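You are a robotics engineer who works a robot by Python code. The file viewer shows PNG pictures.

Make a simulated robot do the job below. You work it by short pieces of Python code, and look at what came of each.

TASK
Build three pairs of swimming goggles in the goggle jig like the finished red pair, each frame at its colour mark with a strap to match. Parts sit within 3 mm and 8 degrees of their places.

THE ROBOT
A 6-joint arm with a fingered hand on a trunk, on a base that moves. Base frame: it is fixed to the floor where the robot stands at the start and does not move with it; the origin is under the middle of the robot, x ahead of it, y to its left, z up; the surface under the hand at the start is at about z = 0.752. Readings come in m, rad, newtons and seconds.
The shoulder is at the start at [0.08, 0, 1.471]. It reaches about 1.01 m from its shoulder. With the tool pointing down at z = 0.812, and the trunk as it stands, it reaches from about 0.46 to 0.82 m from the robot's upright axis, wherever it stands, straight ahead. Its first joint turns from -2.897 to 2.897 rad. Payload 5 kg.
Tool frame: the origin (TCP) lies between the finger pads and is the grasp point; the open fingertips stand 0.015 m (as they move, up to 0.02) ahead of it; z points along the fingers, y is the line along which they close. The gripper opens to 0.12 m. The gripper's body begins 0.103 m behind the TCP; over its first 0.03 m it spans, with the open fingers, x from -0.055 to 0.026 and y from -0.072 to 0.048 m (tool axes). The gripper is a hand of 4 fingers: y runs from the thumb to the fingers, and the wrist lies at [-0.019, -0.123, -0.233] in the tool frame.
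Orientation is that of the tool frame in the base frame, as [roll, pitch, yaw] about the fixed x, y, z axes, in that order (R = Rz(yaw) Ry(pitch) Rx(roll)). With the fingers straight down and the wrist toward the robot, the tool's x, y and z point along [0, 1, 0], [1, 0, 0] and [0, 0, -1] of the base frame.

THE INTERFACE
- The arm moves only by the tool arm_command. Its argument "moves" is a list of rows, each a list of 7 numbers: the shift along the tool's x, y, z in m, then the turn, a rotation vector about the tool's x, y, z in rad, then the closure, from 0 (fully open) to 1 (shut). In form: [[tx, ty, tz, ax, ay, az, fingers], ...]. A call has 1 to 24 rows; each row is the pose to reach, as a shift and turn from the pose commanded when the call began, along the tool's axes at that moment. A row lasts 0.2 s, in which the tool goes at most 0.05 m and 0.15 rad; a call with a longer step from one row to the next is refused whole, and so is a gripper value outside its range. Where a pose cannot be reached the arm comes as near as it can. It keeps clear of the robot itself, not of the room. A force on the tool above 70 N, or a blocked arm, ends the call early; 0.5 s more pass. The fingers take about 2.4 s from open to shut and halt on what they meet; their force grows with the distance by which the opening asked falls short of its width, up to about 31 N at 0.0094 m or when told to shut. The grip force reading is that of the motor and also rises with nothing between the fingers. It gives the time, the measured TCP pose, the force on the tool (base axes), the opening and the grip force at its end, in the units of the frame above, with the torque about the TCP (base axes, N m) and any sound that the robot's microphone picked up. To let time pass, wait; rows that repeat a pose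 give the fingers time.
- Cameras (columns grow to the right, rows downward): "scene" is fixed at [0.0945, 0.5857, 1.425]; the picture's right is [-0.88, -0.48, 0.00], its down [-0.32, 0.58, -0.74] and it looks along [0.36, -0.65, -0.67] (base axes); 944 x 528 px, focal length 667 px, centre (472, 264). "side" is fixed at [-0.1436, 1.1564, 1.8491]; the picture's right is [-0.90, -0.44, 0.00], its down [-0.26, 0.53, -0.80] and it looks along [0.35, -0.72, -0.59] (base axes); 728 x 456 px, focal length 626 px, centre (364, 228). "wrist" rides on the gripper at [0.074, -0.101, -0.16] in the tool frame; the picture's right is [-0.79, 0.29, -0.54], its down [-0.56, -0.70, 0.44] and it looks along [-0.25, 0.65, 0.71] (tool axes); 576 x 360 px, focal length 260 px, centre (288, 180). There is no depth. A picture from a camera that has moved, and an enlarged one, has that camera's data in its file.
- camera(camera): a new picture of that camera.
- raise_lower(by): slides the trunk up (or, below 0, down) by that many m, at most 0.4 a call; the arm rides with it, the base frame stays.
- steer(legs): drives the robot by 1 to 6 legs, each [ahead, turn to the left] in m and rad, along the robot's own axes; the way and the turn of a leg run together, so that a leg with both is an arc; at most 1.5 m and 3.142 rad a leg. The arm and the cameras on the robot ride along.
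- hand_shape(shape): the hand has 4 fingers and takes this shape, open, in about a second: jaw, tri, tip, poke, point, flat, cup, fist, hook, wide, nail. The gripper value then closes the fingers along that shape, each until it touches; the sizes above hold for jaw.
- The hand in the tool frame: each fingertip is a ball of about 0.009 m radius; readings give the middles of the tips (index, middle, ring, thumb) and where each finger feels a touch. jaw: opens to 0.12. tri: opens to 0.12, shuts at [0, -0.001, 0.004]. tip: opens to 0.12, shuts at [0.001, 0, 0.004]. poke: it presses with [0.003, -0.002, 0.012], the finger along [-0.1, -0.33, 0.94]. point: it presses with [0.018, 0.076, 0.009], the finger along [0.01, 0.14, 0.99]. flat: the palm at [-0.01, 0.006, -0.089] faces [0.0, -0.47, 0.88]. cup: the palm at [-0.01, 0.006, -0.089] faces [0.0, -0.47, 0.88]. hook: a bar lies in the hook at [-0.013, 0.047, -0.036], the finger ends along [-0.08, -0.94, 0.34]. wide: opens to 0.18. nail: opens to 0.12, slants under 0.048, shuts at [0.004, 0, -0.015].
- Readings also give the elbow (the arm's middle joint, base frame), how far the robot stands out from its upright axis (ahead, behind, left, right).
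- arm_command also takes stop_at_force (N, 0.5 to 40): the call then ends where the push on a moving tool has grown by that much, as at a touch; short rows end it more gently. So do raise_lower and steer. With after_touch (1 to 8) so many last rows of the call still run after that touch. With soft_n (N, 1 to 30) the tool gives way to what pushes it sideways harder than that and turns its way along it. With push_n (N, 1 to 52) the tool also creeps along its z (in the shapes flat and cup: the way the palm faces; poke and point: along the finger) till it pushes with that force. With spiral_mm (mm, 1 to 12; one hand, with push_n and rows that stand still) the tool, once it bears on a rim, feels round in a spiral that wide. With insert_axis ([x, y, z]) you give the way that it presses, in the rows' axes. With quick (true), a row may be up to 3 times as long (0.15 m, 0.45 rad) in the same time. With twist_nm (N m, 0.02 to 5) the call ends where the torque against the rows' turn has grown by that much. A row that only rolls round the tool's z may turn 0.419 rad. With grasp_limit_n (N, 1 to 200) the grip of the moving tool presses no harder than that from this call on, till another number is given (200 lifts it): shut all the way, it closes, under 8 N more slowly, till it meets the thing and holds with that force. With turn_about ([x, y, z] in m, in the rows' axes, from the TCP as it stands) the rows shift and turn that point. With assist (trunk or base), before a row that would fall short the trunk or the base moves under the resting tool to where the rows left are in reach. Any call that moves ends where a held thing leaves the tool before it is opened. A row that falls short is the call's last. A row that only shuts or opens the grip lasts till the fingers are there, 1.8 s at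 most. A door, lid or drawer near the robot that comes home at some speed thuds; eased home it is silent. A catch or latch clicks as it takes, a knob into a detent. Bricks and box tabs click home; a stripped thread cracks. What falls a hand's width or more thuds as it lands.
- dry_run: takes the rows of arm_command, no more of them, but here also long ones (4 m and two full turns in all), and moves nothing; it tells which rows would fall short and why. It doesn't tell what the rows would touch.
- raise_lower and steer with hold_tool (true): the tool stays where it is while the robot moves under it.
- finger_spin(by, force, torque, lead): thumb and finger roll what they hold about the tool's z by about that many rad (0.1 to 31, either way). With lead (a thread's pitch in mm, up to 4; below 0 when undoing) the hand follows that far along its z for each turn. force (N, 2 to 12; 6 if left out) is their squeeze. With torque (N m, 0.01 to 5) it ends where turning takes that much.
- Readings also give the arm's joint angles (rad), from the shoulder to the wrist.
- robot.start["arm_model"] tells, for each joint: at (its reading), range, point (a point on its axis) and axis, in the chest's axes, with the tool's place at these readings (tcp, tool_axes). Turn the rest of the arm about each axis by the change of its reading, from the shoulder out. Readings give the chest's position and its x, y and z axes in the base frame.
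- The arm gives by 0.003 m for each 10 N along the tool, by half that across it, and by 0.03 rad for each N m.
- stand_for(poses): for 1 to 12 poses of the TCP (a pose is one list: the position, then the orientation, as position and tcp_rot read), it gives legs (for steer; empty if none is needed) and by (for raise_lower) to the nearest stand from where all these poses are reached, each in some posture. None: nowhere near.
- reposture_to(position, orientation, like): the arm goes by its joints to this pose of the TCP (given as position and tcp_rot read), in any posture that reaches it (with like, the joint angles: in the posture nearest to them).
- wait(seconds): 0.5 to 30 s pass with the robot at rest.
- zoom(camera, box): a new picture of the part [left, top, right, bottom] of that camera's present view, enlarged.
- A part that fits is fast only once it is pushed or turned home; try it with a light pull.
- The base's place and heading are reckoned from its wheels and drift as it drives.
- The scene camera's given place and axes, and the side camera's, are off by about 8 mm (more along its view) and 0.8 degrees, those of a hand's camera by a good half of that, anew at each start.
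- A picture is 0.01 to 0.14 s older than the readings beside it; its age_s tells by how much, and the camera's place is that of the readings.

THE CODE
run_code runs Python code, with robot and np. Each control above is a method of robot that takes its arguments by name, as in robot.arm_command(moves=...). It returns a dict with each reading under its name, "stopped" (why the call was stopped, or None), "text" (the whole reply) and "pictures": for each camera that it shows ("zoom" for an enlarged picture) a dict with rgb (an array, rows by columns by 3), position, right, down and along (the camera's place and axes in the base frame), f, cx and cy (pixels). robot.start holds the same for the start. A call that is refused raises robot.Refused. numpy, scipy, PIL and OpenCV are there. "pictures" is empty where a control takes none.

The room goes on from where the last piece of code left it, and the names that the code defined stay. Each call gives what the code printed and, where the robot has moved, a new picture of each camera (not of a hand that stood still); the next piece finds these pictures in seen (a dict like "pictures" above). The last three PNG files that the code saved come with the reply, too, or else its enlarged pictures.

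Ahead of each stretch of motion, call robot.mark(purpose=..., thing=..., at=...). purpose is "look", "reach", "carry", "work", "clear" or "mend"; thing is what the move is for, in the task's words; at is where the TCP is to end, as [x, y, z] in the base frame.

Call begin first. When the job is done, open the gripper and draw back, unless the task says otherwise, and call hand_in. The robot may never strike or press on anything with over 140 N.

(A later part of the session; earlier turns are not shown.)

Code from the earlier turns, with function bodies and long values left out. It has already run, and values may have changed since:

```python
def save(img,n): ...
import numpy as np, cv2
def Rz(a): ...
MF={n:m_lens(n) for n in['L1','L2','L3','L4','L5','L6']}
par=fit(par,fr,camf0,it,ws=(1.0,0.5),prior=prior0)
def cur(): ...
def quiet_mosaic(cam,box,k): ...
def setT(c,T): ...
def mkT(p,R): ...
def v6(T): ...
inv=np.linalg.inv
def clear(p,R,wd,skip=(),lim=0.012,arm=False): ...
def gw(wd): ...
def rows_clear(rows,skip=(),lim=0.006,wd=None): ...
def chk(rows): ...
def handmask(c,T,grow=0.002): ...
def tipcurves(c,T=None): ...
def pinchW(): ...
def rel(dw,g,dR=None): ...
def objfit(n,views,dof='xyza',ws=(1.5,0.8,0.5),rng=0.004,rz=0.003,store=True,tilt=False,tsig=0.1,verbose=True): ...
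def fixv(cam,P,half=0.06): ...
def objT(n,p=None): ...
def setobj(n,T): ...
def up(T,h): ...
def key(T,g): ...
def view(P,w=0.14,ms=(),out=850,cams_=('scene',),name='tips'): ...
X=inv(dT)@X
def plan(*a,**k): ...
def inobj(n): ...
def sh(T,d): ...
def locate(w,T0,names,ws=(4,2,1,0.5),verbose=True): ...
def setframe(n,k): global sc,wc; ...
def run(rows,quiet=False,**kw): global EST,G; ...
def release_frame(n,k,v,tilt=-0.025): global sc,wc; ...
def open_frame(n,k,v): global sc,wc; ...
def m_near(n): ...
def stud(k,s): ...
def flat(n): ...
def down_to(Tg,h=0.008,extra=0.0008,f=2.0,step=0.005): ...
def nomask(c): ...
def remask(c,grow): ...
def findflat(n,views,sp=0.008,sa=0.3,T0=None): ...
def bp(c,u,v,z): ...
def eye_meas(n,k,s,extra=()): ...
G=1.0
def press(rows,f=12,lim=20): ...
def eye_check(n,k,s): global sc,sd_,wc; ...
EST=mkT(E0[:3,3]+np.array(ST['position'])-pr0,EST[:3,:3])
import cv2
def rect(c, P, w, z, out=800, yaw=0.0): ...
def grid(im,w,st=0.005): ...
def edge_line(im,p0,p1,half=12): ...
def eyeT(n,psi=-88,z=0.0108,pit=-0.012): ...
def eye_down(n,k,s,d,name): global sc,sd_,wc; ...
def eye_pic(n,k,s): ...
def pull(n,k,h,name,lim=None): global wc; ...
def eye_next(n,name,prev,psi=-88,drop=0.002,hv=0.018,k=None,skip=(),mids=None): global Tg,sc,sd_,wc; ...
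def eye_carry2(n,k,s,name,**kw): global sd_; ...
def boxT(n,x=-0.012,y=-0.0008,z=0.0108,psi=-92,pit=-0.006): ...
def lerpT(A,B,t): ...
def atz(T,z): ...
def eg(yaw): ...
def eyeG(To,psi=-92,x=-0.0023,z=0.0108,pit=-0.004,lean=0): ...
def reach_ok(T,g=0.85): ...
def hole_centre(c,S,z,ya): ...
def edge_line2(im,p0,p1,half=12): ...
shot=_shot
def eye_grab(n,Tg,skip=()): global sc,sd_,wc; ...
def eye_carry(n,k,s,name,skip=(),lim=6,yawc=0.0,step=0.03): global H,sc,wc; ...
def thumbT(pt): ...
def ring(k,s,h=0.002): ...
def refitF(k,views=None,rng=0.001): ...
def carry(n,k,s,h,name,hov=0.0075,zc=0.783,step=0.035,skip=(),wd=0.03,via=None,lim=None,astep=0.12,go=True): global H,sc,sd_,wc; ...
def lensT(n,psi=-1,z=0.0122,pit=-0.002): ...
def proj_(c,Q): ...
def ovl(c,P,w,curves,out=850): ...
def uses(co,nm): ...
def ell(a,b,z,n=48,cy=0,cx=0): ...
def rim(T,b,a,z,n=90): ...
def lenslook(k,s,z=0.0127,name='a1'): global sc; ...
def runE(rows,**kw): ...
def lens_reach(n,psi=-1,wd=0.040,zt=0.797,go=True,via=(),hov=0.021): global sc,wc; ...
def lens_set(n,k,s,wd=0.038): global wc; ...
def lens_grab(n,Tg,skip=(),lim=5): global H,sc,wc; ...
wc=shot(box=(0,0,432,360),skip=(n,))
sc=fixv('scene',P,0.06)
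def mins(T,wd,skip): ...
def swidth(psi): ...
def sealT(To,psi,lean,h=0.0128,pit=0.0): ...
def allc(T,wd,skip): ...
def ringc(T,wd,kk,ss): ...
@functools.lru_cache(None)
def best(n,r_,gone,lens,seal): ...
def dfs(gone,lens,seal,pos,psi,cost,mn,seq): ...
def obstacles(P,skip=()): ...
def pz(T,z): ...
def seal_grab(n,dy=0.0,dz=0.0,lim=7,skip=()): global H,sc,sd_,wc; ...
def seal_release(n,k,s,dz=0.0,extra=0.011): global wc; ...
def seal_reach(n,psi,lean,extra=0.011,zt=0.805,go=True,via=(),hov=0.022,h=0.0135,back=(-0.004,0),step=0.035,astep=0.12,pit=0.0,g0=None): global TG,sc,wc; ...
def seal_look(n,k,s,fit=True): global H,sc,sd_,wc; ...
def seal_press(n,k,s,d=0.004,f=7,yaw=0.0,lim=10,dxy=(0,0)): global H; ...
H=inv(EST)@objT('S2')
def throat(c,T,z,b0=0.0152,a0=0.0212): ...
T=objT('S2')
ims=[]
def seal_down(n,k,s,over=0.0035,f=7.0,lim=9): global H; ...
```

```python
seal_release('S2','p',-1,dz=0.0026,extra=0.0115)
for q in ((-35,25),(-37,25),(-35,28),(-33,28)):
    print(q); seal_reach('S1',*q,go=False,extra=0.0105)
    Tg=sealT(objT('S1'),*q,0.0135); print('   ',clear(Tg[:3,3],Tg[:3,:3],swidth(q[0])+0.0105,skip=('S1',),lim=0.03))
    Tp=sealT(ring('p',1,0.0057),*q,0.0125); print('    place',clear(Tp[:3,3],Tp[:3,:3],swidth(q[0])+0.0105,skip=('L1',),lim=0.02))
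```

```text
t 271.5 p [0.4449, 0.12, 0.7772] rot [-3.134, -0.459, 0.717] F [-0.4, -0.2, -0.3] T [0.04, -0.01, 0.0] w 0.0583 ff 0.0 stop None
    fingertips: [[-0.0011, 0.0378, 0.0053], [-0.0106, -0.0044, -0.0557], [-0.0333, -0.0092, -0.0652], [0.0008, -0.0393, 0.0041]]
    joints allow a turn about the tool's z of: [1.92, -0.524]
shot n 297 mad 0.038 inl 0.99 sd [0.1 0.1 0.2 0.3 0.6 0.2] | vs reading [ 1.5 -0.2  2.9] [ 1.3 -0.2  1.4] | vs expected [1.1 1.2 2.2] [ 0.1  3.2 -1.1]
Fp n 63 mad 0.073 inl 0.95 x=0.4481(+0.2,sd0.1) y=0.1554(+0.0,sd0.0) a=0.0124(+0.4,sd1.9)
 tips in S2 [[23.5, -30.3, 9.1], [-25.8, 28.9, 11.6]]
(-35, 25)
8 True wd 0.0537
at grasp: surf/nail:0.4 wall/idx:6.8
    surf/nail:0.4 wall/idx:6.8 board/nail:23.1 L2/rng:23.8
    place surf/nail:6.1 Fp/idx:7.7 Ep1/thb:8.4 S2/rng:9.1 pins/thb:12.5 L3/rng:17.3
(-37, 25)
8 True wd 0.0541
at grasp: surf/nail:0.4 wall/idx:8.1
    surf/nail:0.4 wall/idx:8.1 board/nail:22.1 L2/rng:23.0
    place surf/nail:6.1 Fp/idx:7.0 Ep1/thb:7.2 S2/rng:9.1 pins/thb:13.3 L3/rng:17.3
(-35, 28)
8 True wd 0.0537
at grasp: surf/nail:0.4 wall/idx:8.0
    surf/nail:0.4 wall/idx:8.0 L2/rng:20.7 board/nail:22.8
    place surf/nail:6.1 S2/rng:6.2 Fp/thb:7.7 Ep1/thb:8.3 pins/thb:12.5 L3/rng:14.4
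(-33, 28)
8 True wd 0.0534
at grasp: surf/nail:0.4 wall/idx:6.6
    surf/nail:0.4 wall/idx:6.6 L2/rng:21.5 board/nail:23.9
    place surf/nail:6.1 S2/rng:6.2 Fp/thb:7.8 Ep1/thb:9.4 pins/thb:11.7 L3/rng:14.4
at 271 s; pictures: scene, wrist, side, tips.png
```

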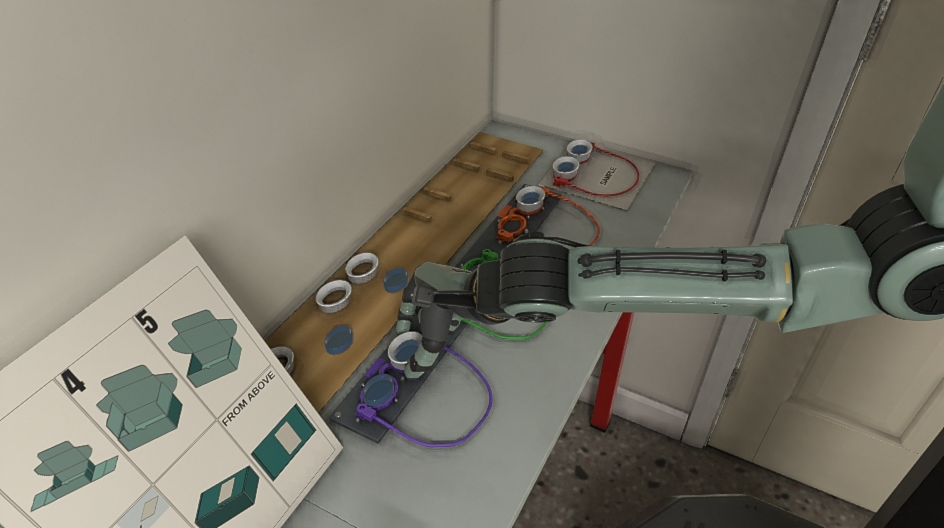

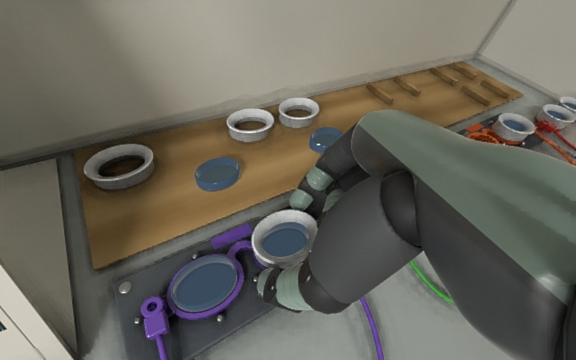

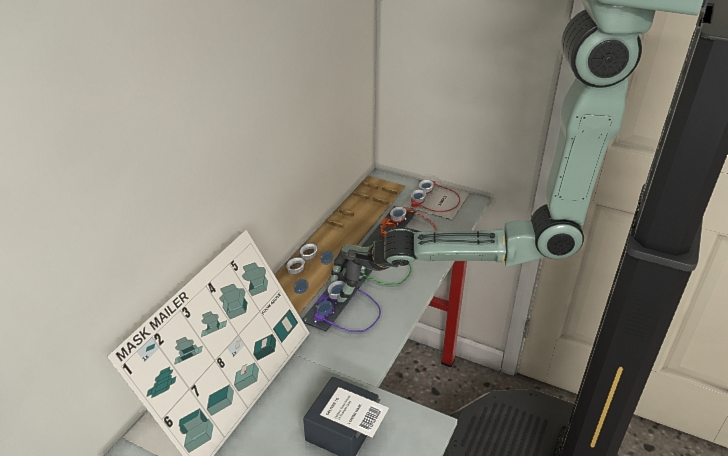

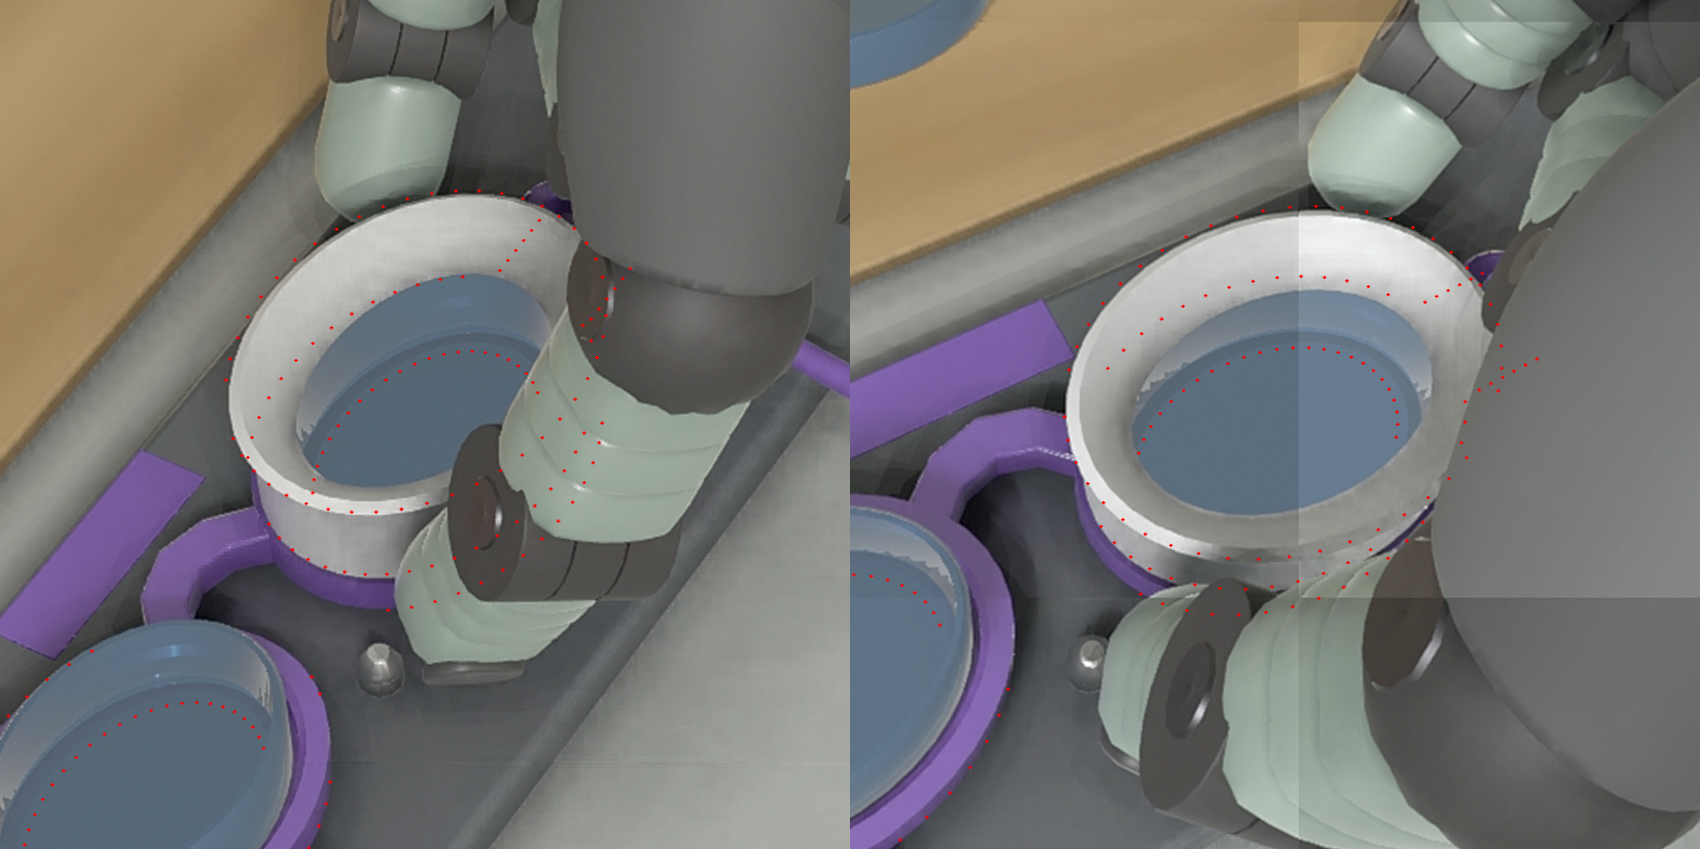

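```python
seal_reach('S1',-36,25,extra=0.0108)
```

```text
8 True wd 0.0542
at grasp: surf/nail:0.4 wall/idx:7.4
t 273.5 p [0.5817, 0.2192, 0.7925] rot [-3.135, -0.43, 0.971] F [0.3, 0.4, 0.3] T [0.02, 0.02, 0.01] w 0.0535 ff 0.0 stop None
    fingertips: [[0.0011, 0.0363, 0.0049], [-0.0106, -0.0044, -0.0557], [-0.0331, -0.0082, -0.0654], [0.0002, -0.0362, 0.0033]]
    joints allow a turn about the tool's z of: [1.222, -0.524]
shot n 5 mad 0.044 inl 1.00 sd [1.2 3.6 2.9 2.4 2.5 2.4] | vs reading [-2.3  2.6 -2.2] [-0.3  0.  -0.3] | vs expected [-4.4  5.5 -4. ] [-2.1  8.5  6.9]
S1 n 11 mad 0.046 inl 1.00 x=0.5884(-0.5,sd0.1) y=0.2176(-0.5,sd0.1) a=0.0583(+34.2,sd14.7)
 tips in S1 [[21.8, -15.0, 30.7], [-36.5, 28.1, 32.2]]
at 273 s; pictures: scene, wrist, side, tips.png
```

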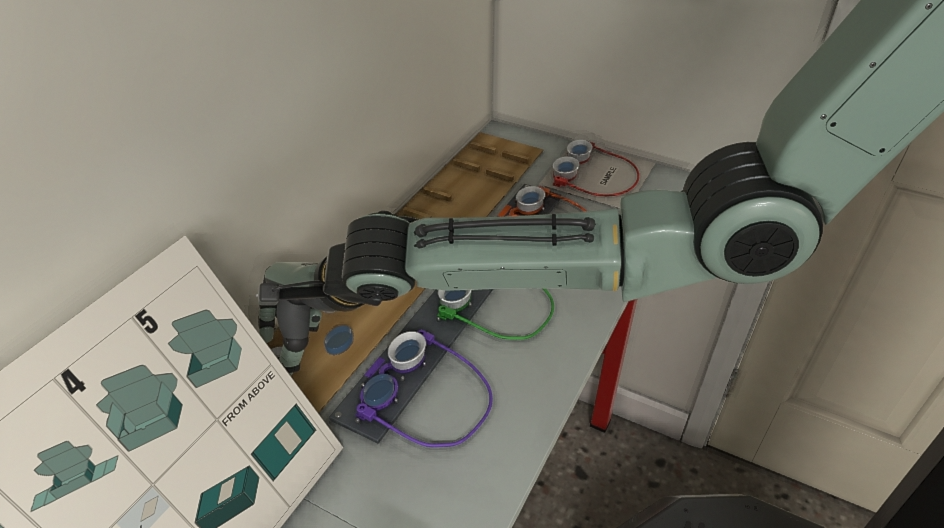

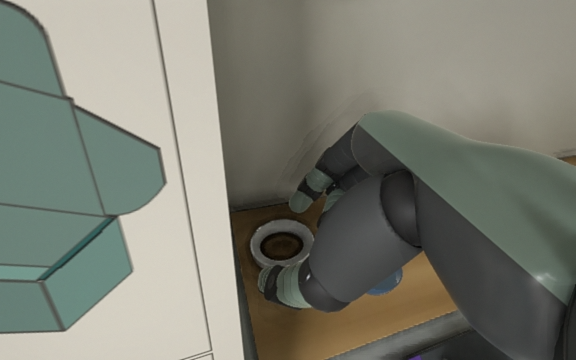

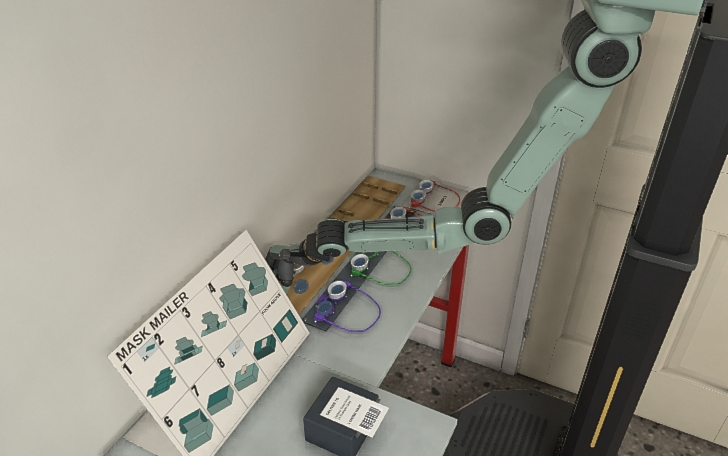

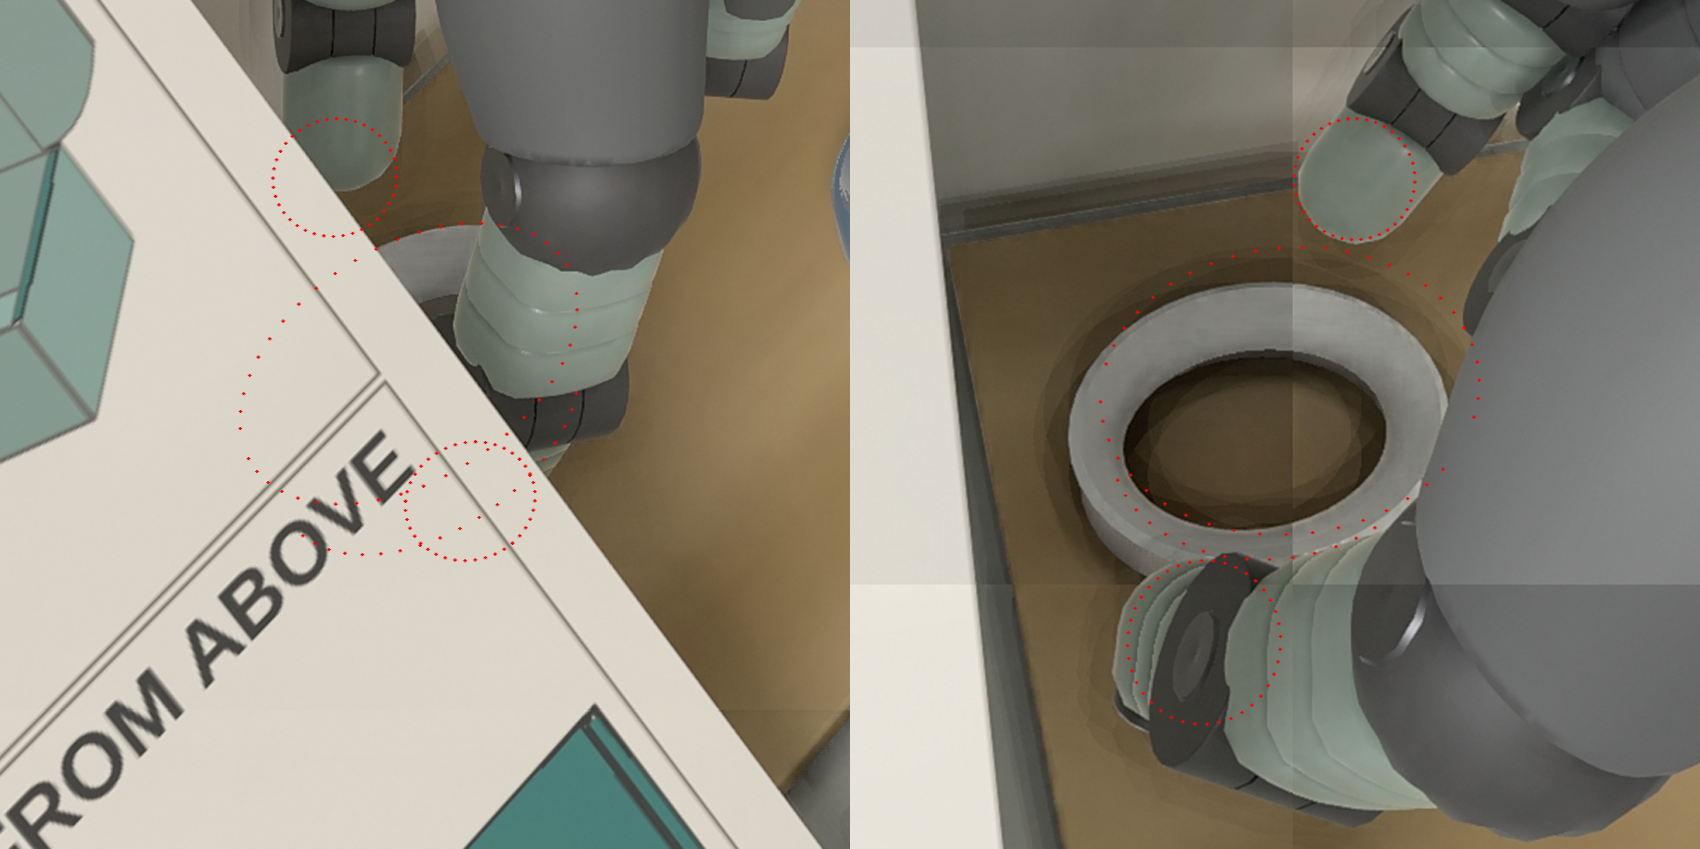

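```python
par['S1x'],par['S1y'],par['S1a']=0.5889,0.2181,0.0241
EST=mkT(cur()[0]+[0.001,0,0.0016],cur()[1])
wc=shot(box=(0,0,576,360),use=['S1','L2'],rng=0.003,rz=0.002); inobj('S1')
P=objT('S1')[:3,3]; view(P,0.13,[MF['S1'],MF['L2']]+tipcurves(wc),cams_=(fixv('scene',P,0.07),))
```

```text
shot n 32 mad 0.020 inl 1.00 sd [0.5 0.5 0.5 2.3 2.4 2.4] | vs reading [ 0.7 -1.7  2.3] [ 0.2  0.3 -0.3] | vs expected [-0.3 -1.7  0.7] [ 0.2  0.3 -0.3]
 tips in S1 [[24.8, -19.1, 35.3], [-35.0, 21.9, 36.8]]
at 273 s; pictures: tips.png
```

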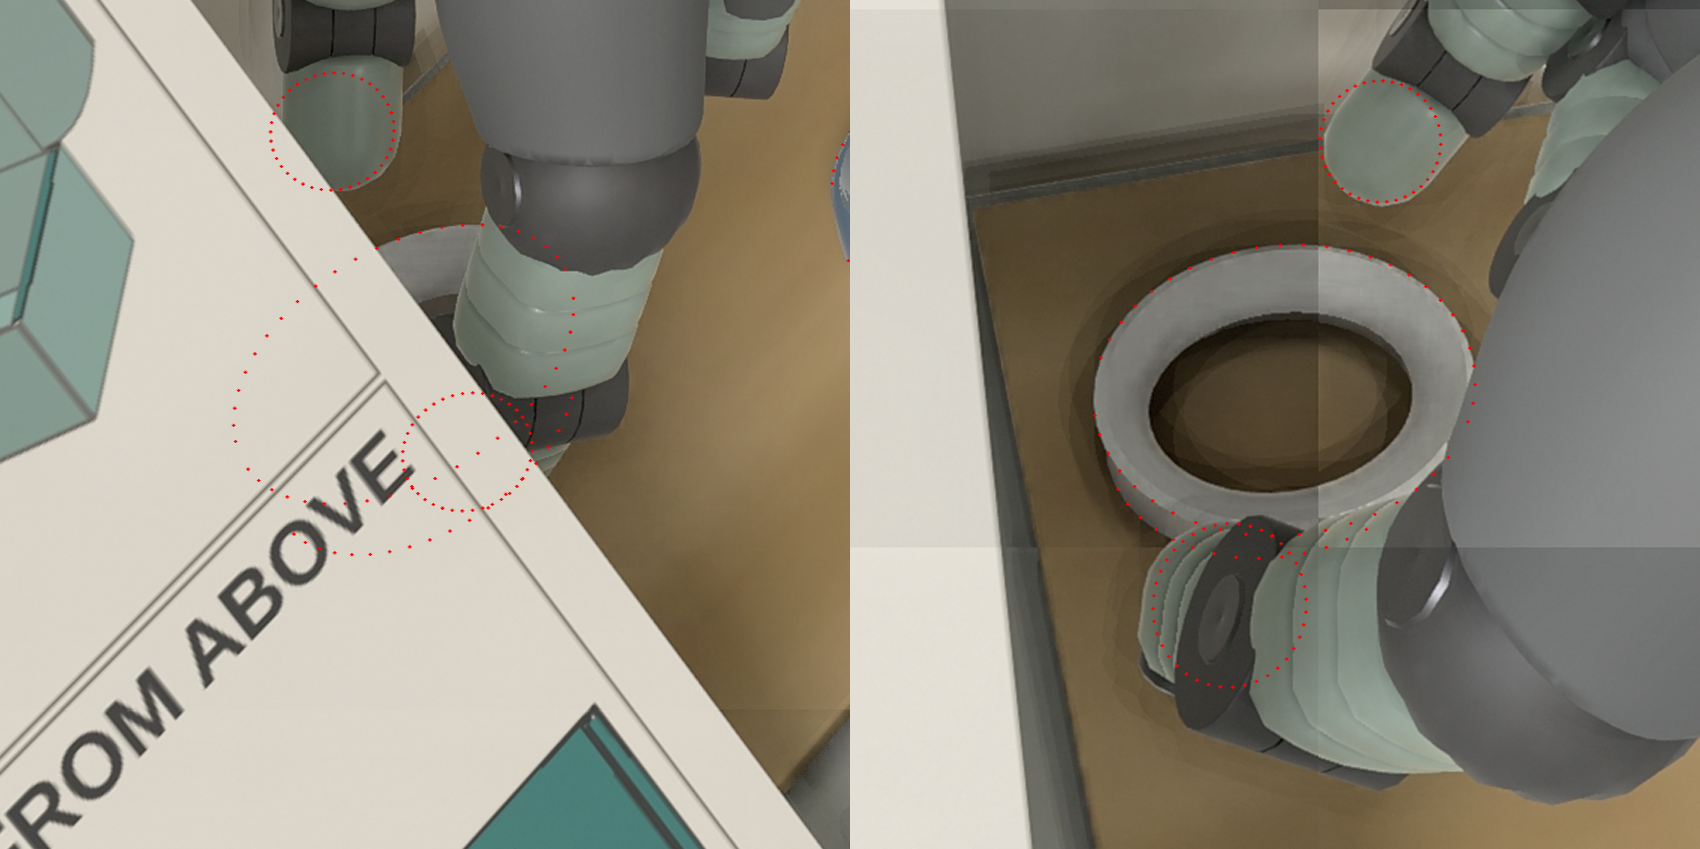

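```python
n='S1'; Tg=sealT(objT(n),*TG); Tg=up(Tg,-0.0002)
r=down_to(Tg,h=0.0135,extra=0.0,f=2.5,step=0.006)
wc=shot(box=(144,0,432,360),use=['S1','L2'],rng=0.002,rz=0.002); inobj(n)
v=inv(objT(n))@np.r_[pinchW(),1]; print('pinch',np.round(v[:3]*1000,1))
if np.hypot(v[0],v[1])<0.002 and v[2]<0.0152:
    r=runE([rel([0,0,0],1.0)],grasp_limit_n=7)
    w=quiet_mosaic('wrist',(144,0,432,360),4); wc=setT(w,EST@X); wc['isw']=True; wc['mask']=handmask(wc,EST)
    objfit(n,[wc],rng=0.002,rz=0,ws=(0.8,0.5),dof='xya'); inobj(n); H=inv(EST)@objT(n)
P=objT('S1')[:3,3]; view(P,0.1,[MF['S1']]+tipcurves(wc),cams_=(fixv('scene',P,0.07),))
```

```text
t 275.2 p [0.5874, 0.2158, 0.7699] rot [3.134, -0.436, 0.969] F [-0.5, 0.5, 0.6] T [0.05, 0.01, 0.05] w 0.0535 ff 0.2 stop None
    fingertips: [[0.0011, 0.0363, 0.0049], [-0.0106, -0.0044, -0.0557], [-0.0331, -0.0082, -0.0654], [0.0002, -0.0362, 0.0033]]
    joints allow a turn about the tool's z of: [1.047, -0.524]
shot n 31 mad 0.020 inl 0.97 sd [0.5 0.5 0.4 2.2 2.4 1.6] | vs reading [ 0.5 -0.2  2.3] [ 0.4  0.6 -1.1] | vs expected [ 0.3 -0.7  0.1] [-3.8 -4.8 -1.9]
 tips in S1 [[30.1, -21.4, 13.1], [-29.3, 20.1, 13.7]]
pinch [ 0.3 -0.8 13.4]
t 276.3 p [0.5876, 0.2159, 0.77] rot [3.134, -0.436, 0.969] F [0.0, 0.4, -0.6] T [-0.04, 0.01, -0.04] w 0.0409 ff 6.9 stop None
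    mean force: [-0.09, 0.0, 0.05]
    fingertips: [[0.0002, 0.0281, 0.0049], [-0.011, -0.0041, -0.0588], [-0.0327, -0.0066, -0.0677], [0.0008, -0.0311, 0.0027]]
    touch: [[-0.0002, 0.022, 0.004], -, -, [0.0013, -0.0233, 0.0042]]
    joints allow a turn about the tool's z of: [1.047, -0.524]
S1 n 24 mad 0.019 inl 1.00 x=0.5894(+0.5,sd0.1) y=0.2175(-0.6,sd0.0) a=0.0297(+5.6,sd9.8)
 tips in S1 [[22.7, -16.7, 12.7], [-25.2, 18.2, 14.6]] touch [ 17.3 -13.6  13.4] touch [-18.3  14.4  13.5]
at 276 s; pictures: scene, wrist, side, tips.png
```

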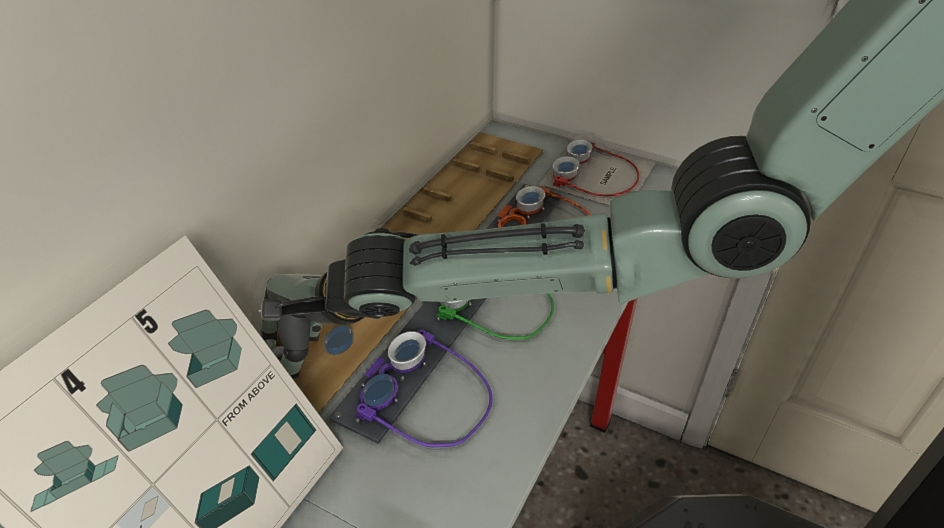

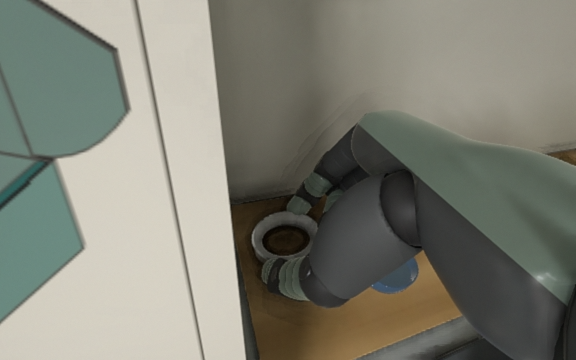

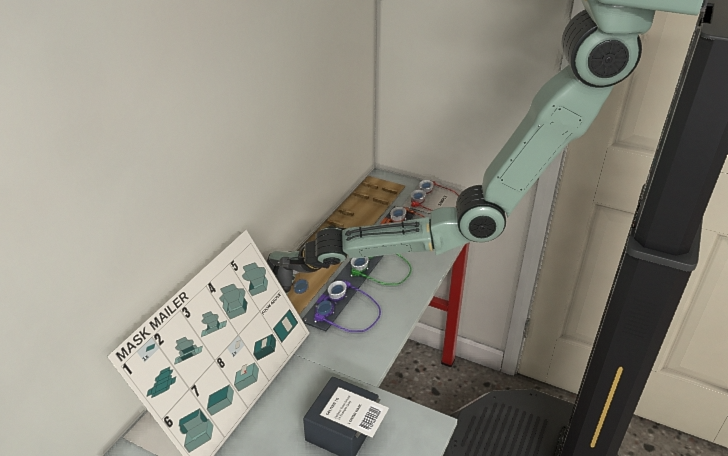

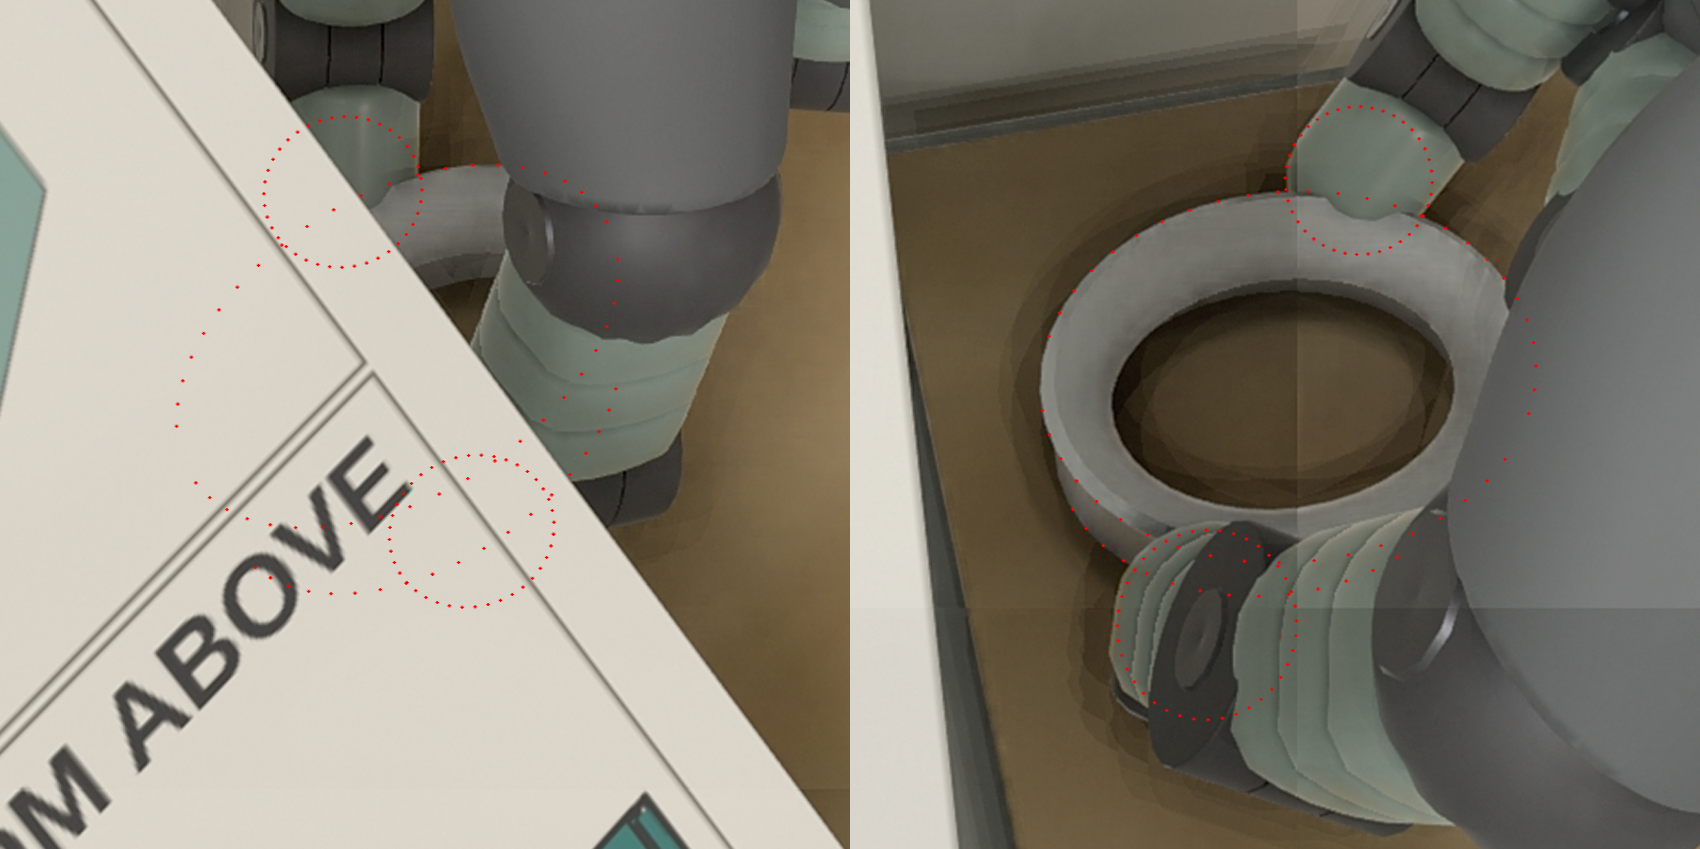

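```python
refitF('p')
r=carry('S1','p',1,0.0057,'seal',hov=0.011,zc=0.786,wd=0.042,skip=('L1','L3'),step=0.03)
```

```text
Fp n 44 mad 0.079 inl 0.93 x=0.4478(-0.3,sd0.0) y=0.1553(-0.1,sd0.1) a=0.0058(-6.7,sd1.1)
8 True
t 278.3 p [0.4456, 0.1856, 0.7906] rot [3.136, -0.441, 0.942] F [-0.1, 1.0, -0.8] T [0.02, 0.02, 0.0] w 0.0399 ff 6.4 stop None
    fingertips: [[0.0002, 0.0281, 0.0049], [-0.0099, -0.0033, -0.0698], [-0.033, -0.0057, -0.078], [-0.0001, -0.0304, 0.0037]]
    touch: [[-0.0006, 0.0211, 0.0039], -, -, [0.0017, -0.0235, 0.0041]]
    joints allow a turn about the tool's z of: [2.094, -0.524]
shot n 156 mad 0.045 inl 0.96 sd [0.2 0.2 0.3 1.1 1.1 0.3] | vs reading [0.4 0.6 2.2] [-0.6 -0.1 -0.3] | vs expected [-0.3 -0.4 -0.6] [ 4.1 -2.2 -1.4]
pred [-0.3 -0.3 10.4]
S1 n 85 mad 0.037 inl 0.98 pos [0.4471 0.1881 0.7763] yaw -0.008 tilt 0.005 -0.002 | moved [-0.2  0.1  0.4] sd [ 0.1  0.1  0.1 10.8  2.   6.1]
rel [-4.8300e-01 -1.7200e-01  1.0753e+01  5.0000e-03 -2.0000e-03 -1.3000e-02]
 tips in S1 [[23.1, -16.5, 12.4], [-24.8, 17.1, 13.0]] touch [ 16.7 -13.3  12.9] touch [-18.2  14.5  13.4]
at 278 s; pictures: scene, wrist, side, tips.png
```

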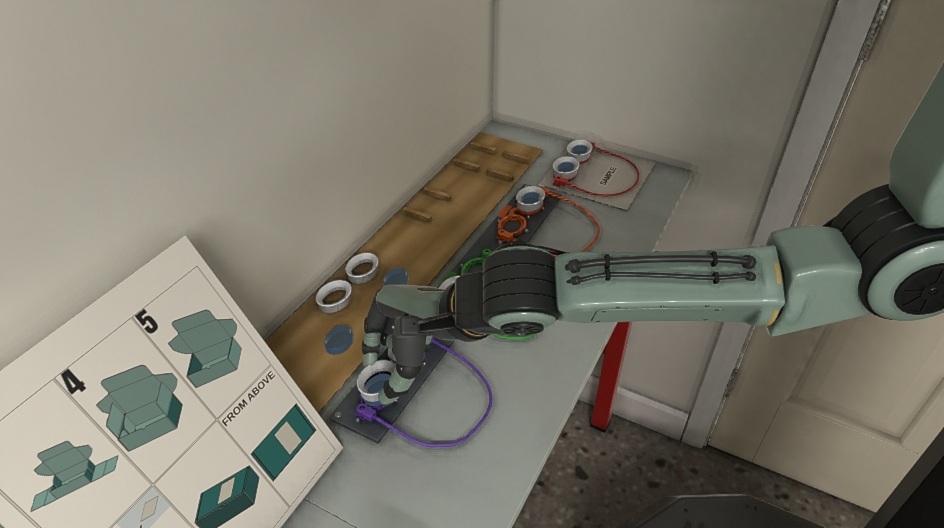

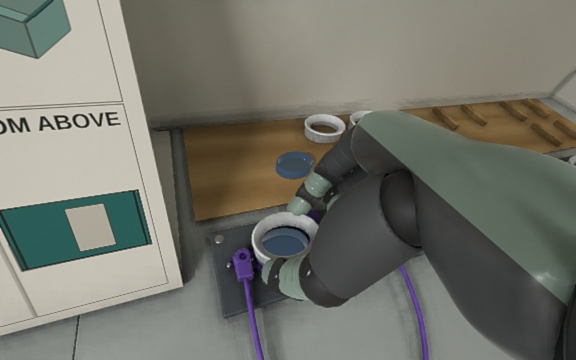

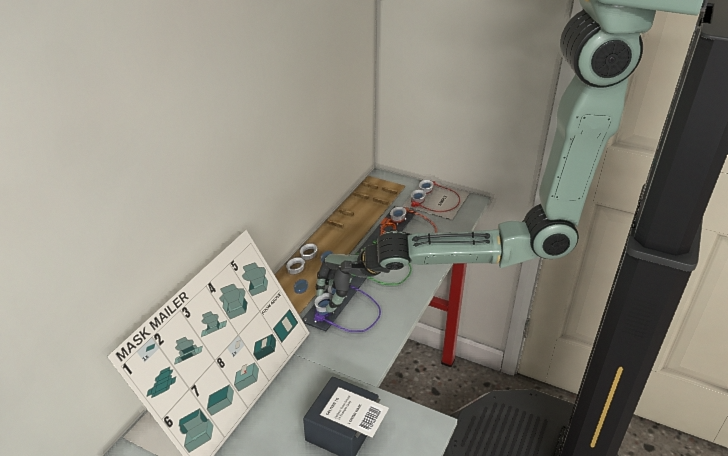

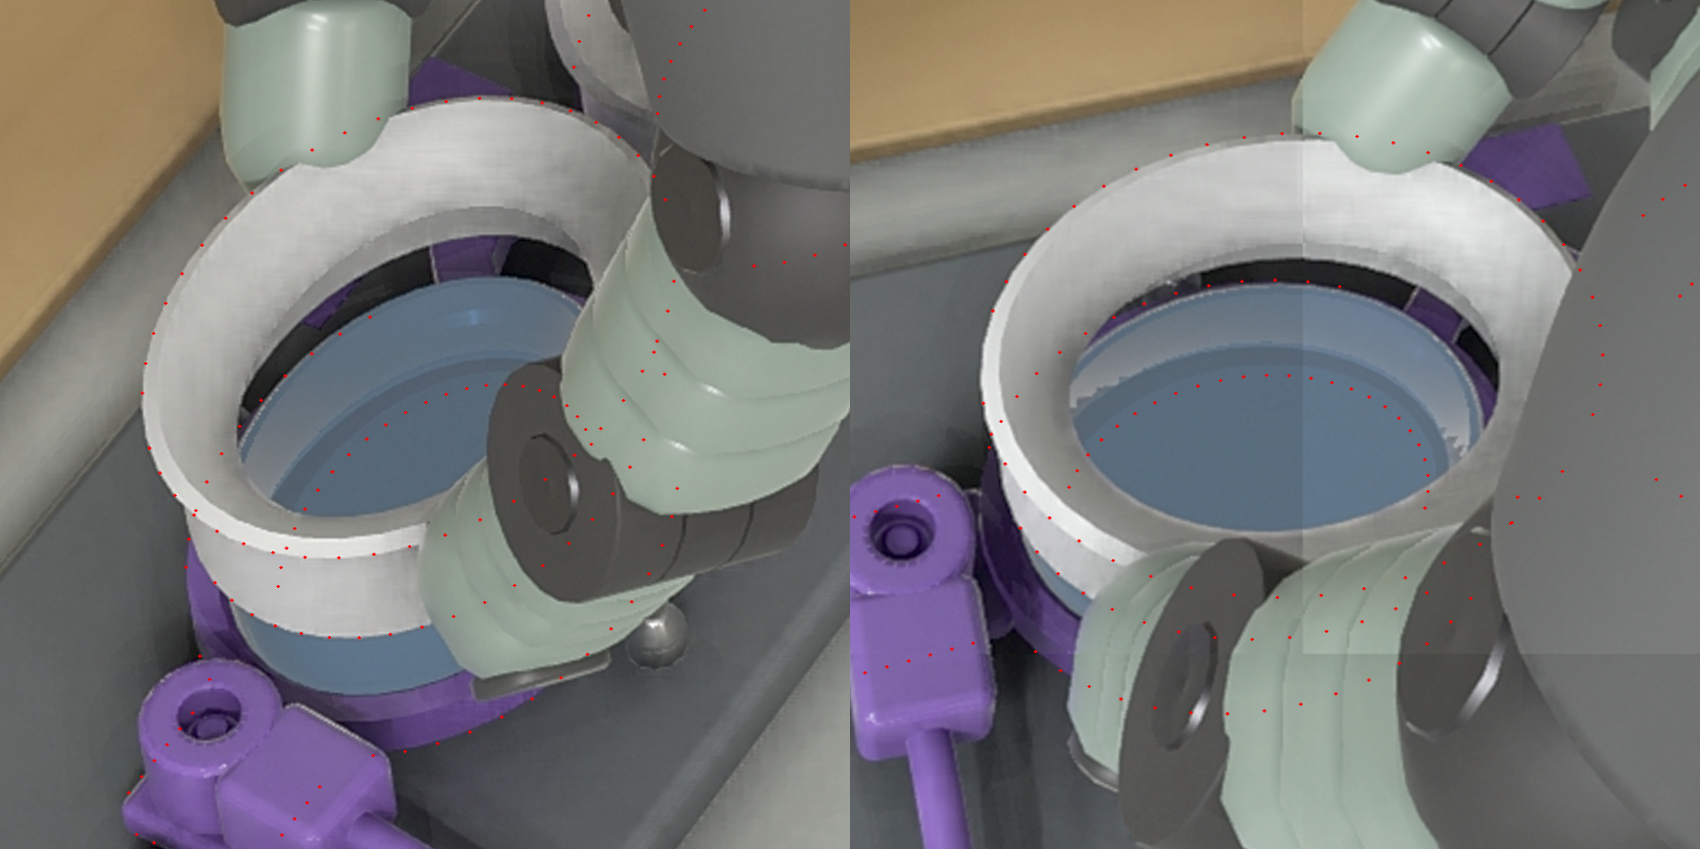

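```python
v=seal_down('S1','p',1,over=0.003)
```

```text
t 279.7 p [0.4465, 0.1872, 0.7796] rot [3.141, -0.438, 0.952] F [-3.1, -1.7, 4.5] T [0.02, 0.02, 0.0] w 0.0385 ff 8.6 stop None
    fingertips: [[0.0002, 0.0281, 0.0049], [-0.0099, -0.0033, -0.0698], [-0.033, -0.0057, -0.078], [0.001, -0.0308, 0.0044]]
    touch: [[0.0005, 0.0216, 0.0051], -, -, [0.0014, -0.0227, 0.0043]]
    joints allow a turn about the tool's z of: [2.094, -0.524]
    heard: snap
Fp n 13 mad 0.092 inl 0.77 x=0.4474(-0.4,sd0.3) y=0.1555(+0.2,sd0.1) a=0.0016(-4.2,sd4.8)
shot n 138 mad 0.044 inl 0.98 sd [0.2 0.2 0.3 1.  1.1 0.3] | vs reading [ 0.1 -0.8  2.1] [-1.2  0.3 -1.8] | vs expected [-0.3 -1.4 -0.1] [ 4.7  3.5 -2.8]
S1 n 66 mad 0.075 inl 0.94 pos [0.4475 0.1885 0.7656] yaw 0.000 tilt 0.001 0.019 | moved [-0.4 -1.2  0.3] sd [ 0.1  0.1  0.1 12.1  2.2  6.9]
in ring mm [ 0.15 -0.03  5.76] deg [ 0.1  1.1 -0.1]
 tips in S1 [[23.0, -16.6, 12.3], [-24.6, 18.1, 12.1]] touch [ 17.9 -12.5  12.1] touch [-17.8  13.6  12.5]
at 280 s; pictures: scene, wrist, side, tips.png
```

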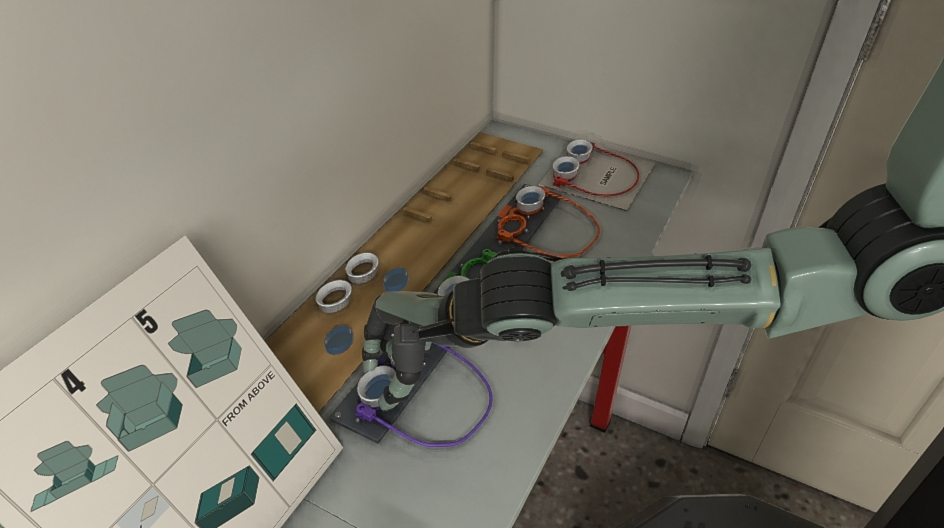

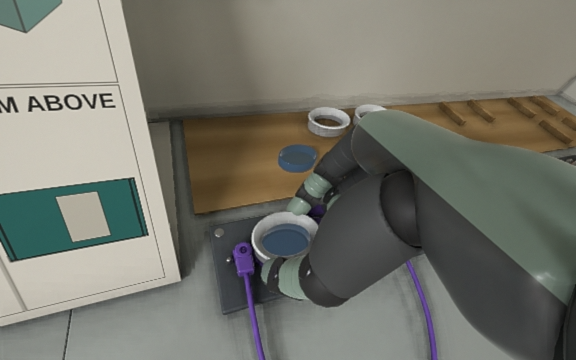

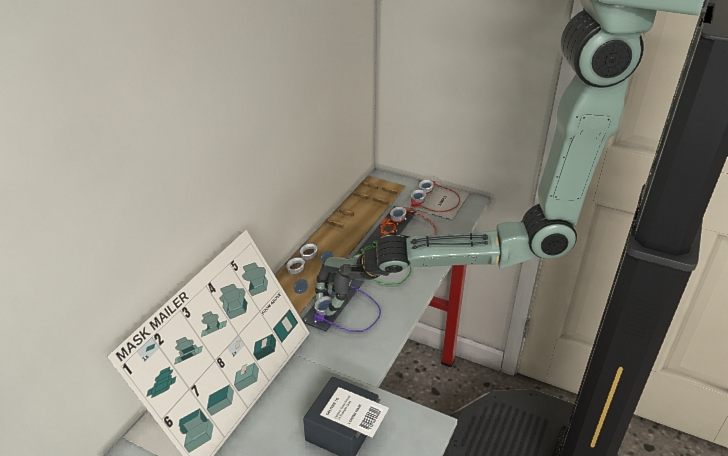

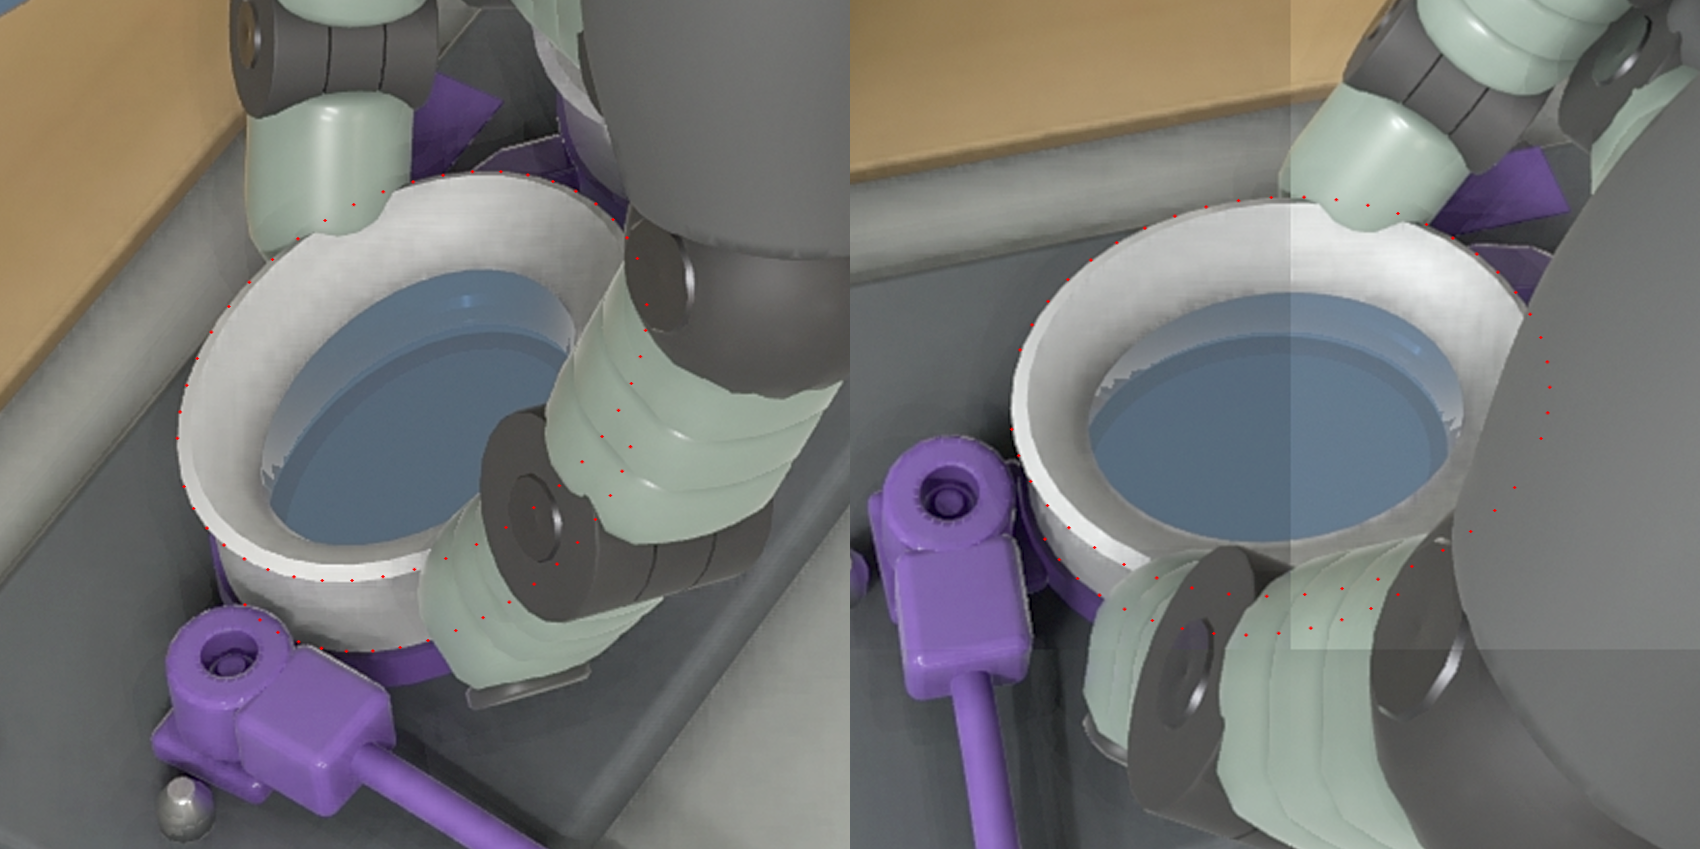

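```python
seal_release('S1','p',1,dz=0.003,extra=0.0115)
def lens_reach(n,psi=-1,wd=0.040,zt=0.805,go=True,hov=0.021,pit=0.0,step=0.035):
    global wc,sc
    Tg=lensT(n,psi=psi,pit=pit); Th=up(Tg,hov); g=gw(wd); d=np.linalg.norm((Th[:3,3]-EST[:3,3])[:2]); zp=pinchW()[2]
    keys=[key(pz(EST,max(zp+0.005,zt-0.006)),G),key(pz(lerpT(EST,Th,min(0.1,0.015/d)),max(zt,zp)),G),key(pz(lerpT(EST,Th,1-min(0.25,0.015/d)),zt-0.006),g),key(Th,g)]
    rows=plan(keys,step=step,astep=0.12,rnd=0.005); ok=chk(rows); print(len(rows),ok); rows_clear(rows,lim=0.006)
    print('at grasp:',clear(Tg[:3,3],Tg[:3,:3],wd,skip=(n,),lim=0.012))
    if not(ok and go): return
    robot.mark(purpose='reach',thing='lens',at=[float(v) for v in Tg[:3,3]])
    r=run(rows); wc=shot(box=(0,0,432,360),skip=(n,))
    if r['stopped']: return
    P=objT(n)[:3,3]; sc=fixv('scene',P,0.06)
    objfit(n,[wc,sc],rng=0.001,rz=0,ws=(0.8,0.5),dof='xya'); inobj(n)
    view(P,0.1,[MF[n]],cams_=(sc,))
lens_reach('L2',-10,go=False)
```

```text
t 281.6 p [0.4463, 0.1872, 0.78] rot [3.14, -0.433, 0.95] F [-0.7, 0.4, 0.7] T [-0.01, 0.0, 0.0] w 0.0547 ff 0.1 stop None
    fingertips: [[0.0005, 0.037, 0.0048], [-0.0111, -0.0044, -0.0564], [-0.0339, -0.0074, -0.0659], [-0.0003, -0.0374, 0.0038]]
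    joints allow a turn about the tool's z of: [2.094, -0.524]
shot n 124 mad 0.038 inl 0.98 sd [0.2 0.2 0.3 1.1 1.1 0.4] | vs reading [ 0.4 -0.9  1.9] [ 1.1  0.7 -0.4] | vs expected [ 0.3 -0.1 -0.3] [-2.3  2.7 -1.1]
Fp n 16 mad 0.074 inl 0.94 x=0.4477(+0.3,sd0.3) y=0.1550(-0.5,sd0.1) a=0.0072(+5.6,sd4.7)
 tips in S1 [[30.6, -21.5, 12.2], [-30.2, 21.4, 12.8]]
8 True
at grasp: surf/nail:0.2
at 282 s; pictures: scene, wrist, side, tips.png
```

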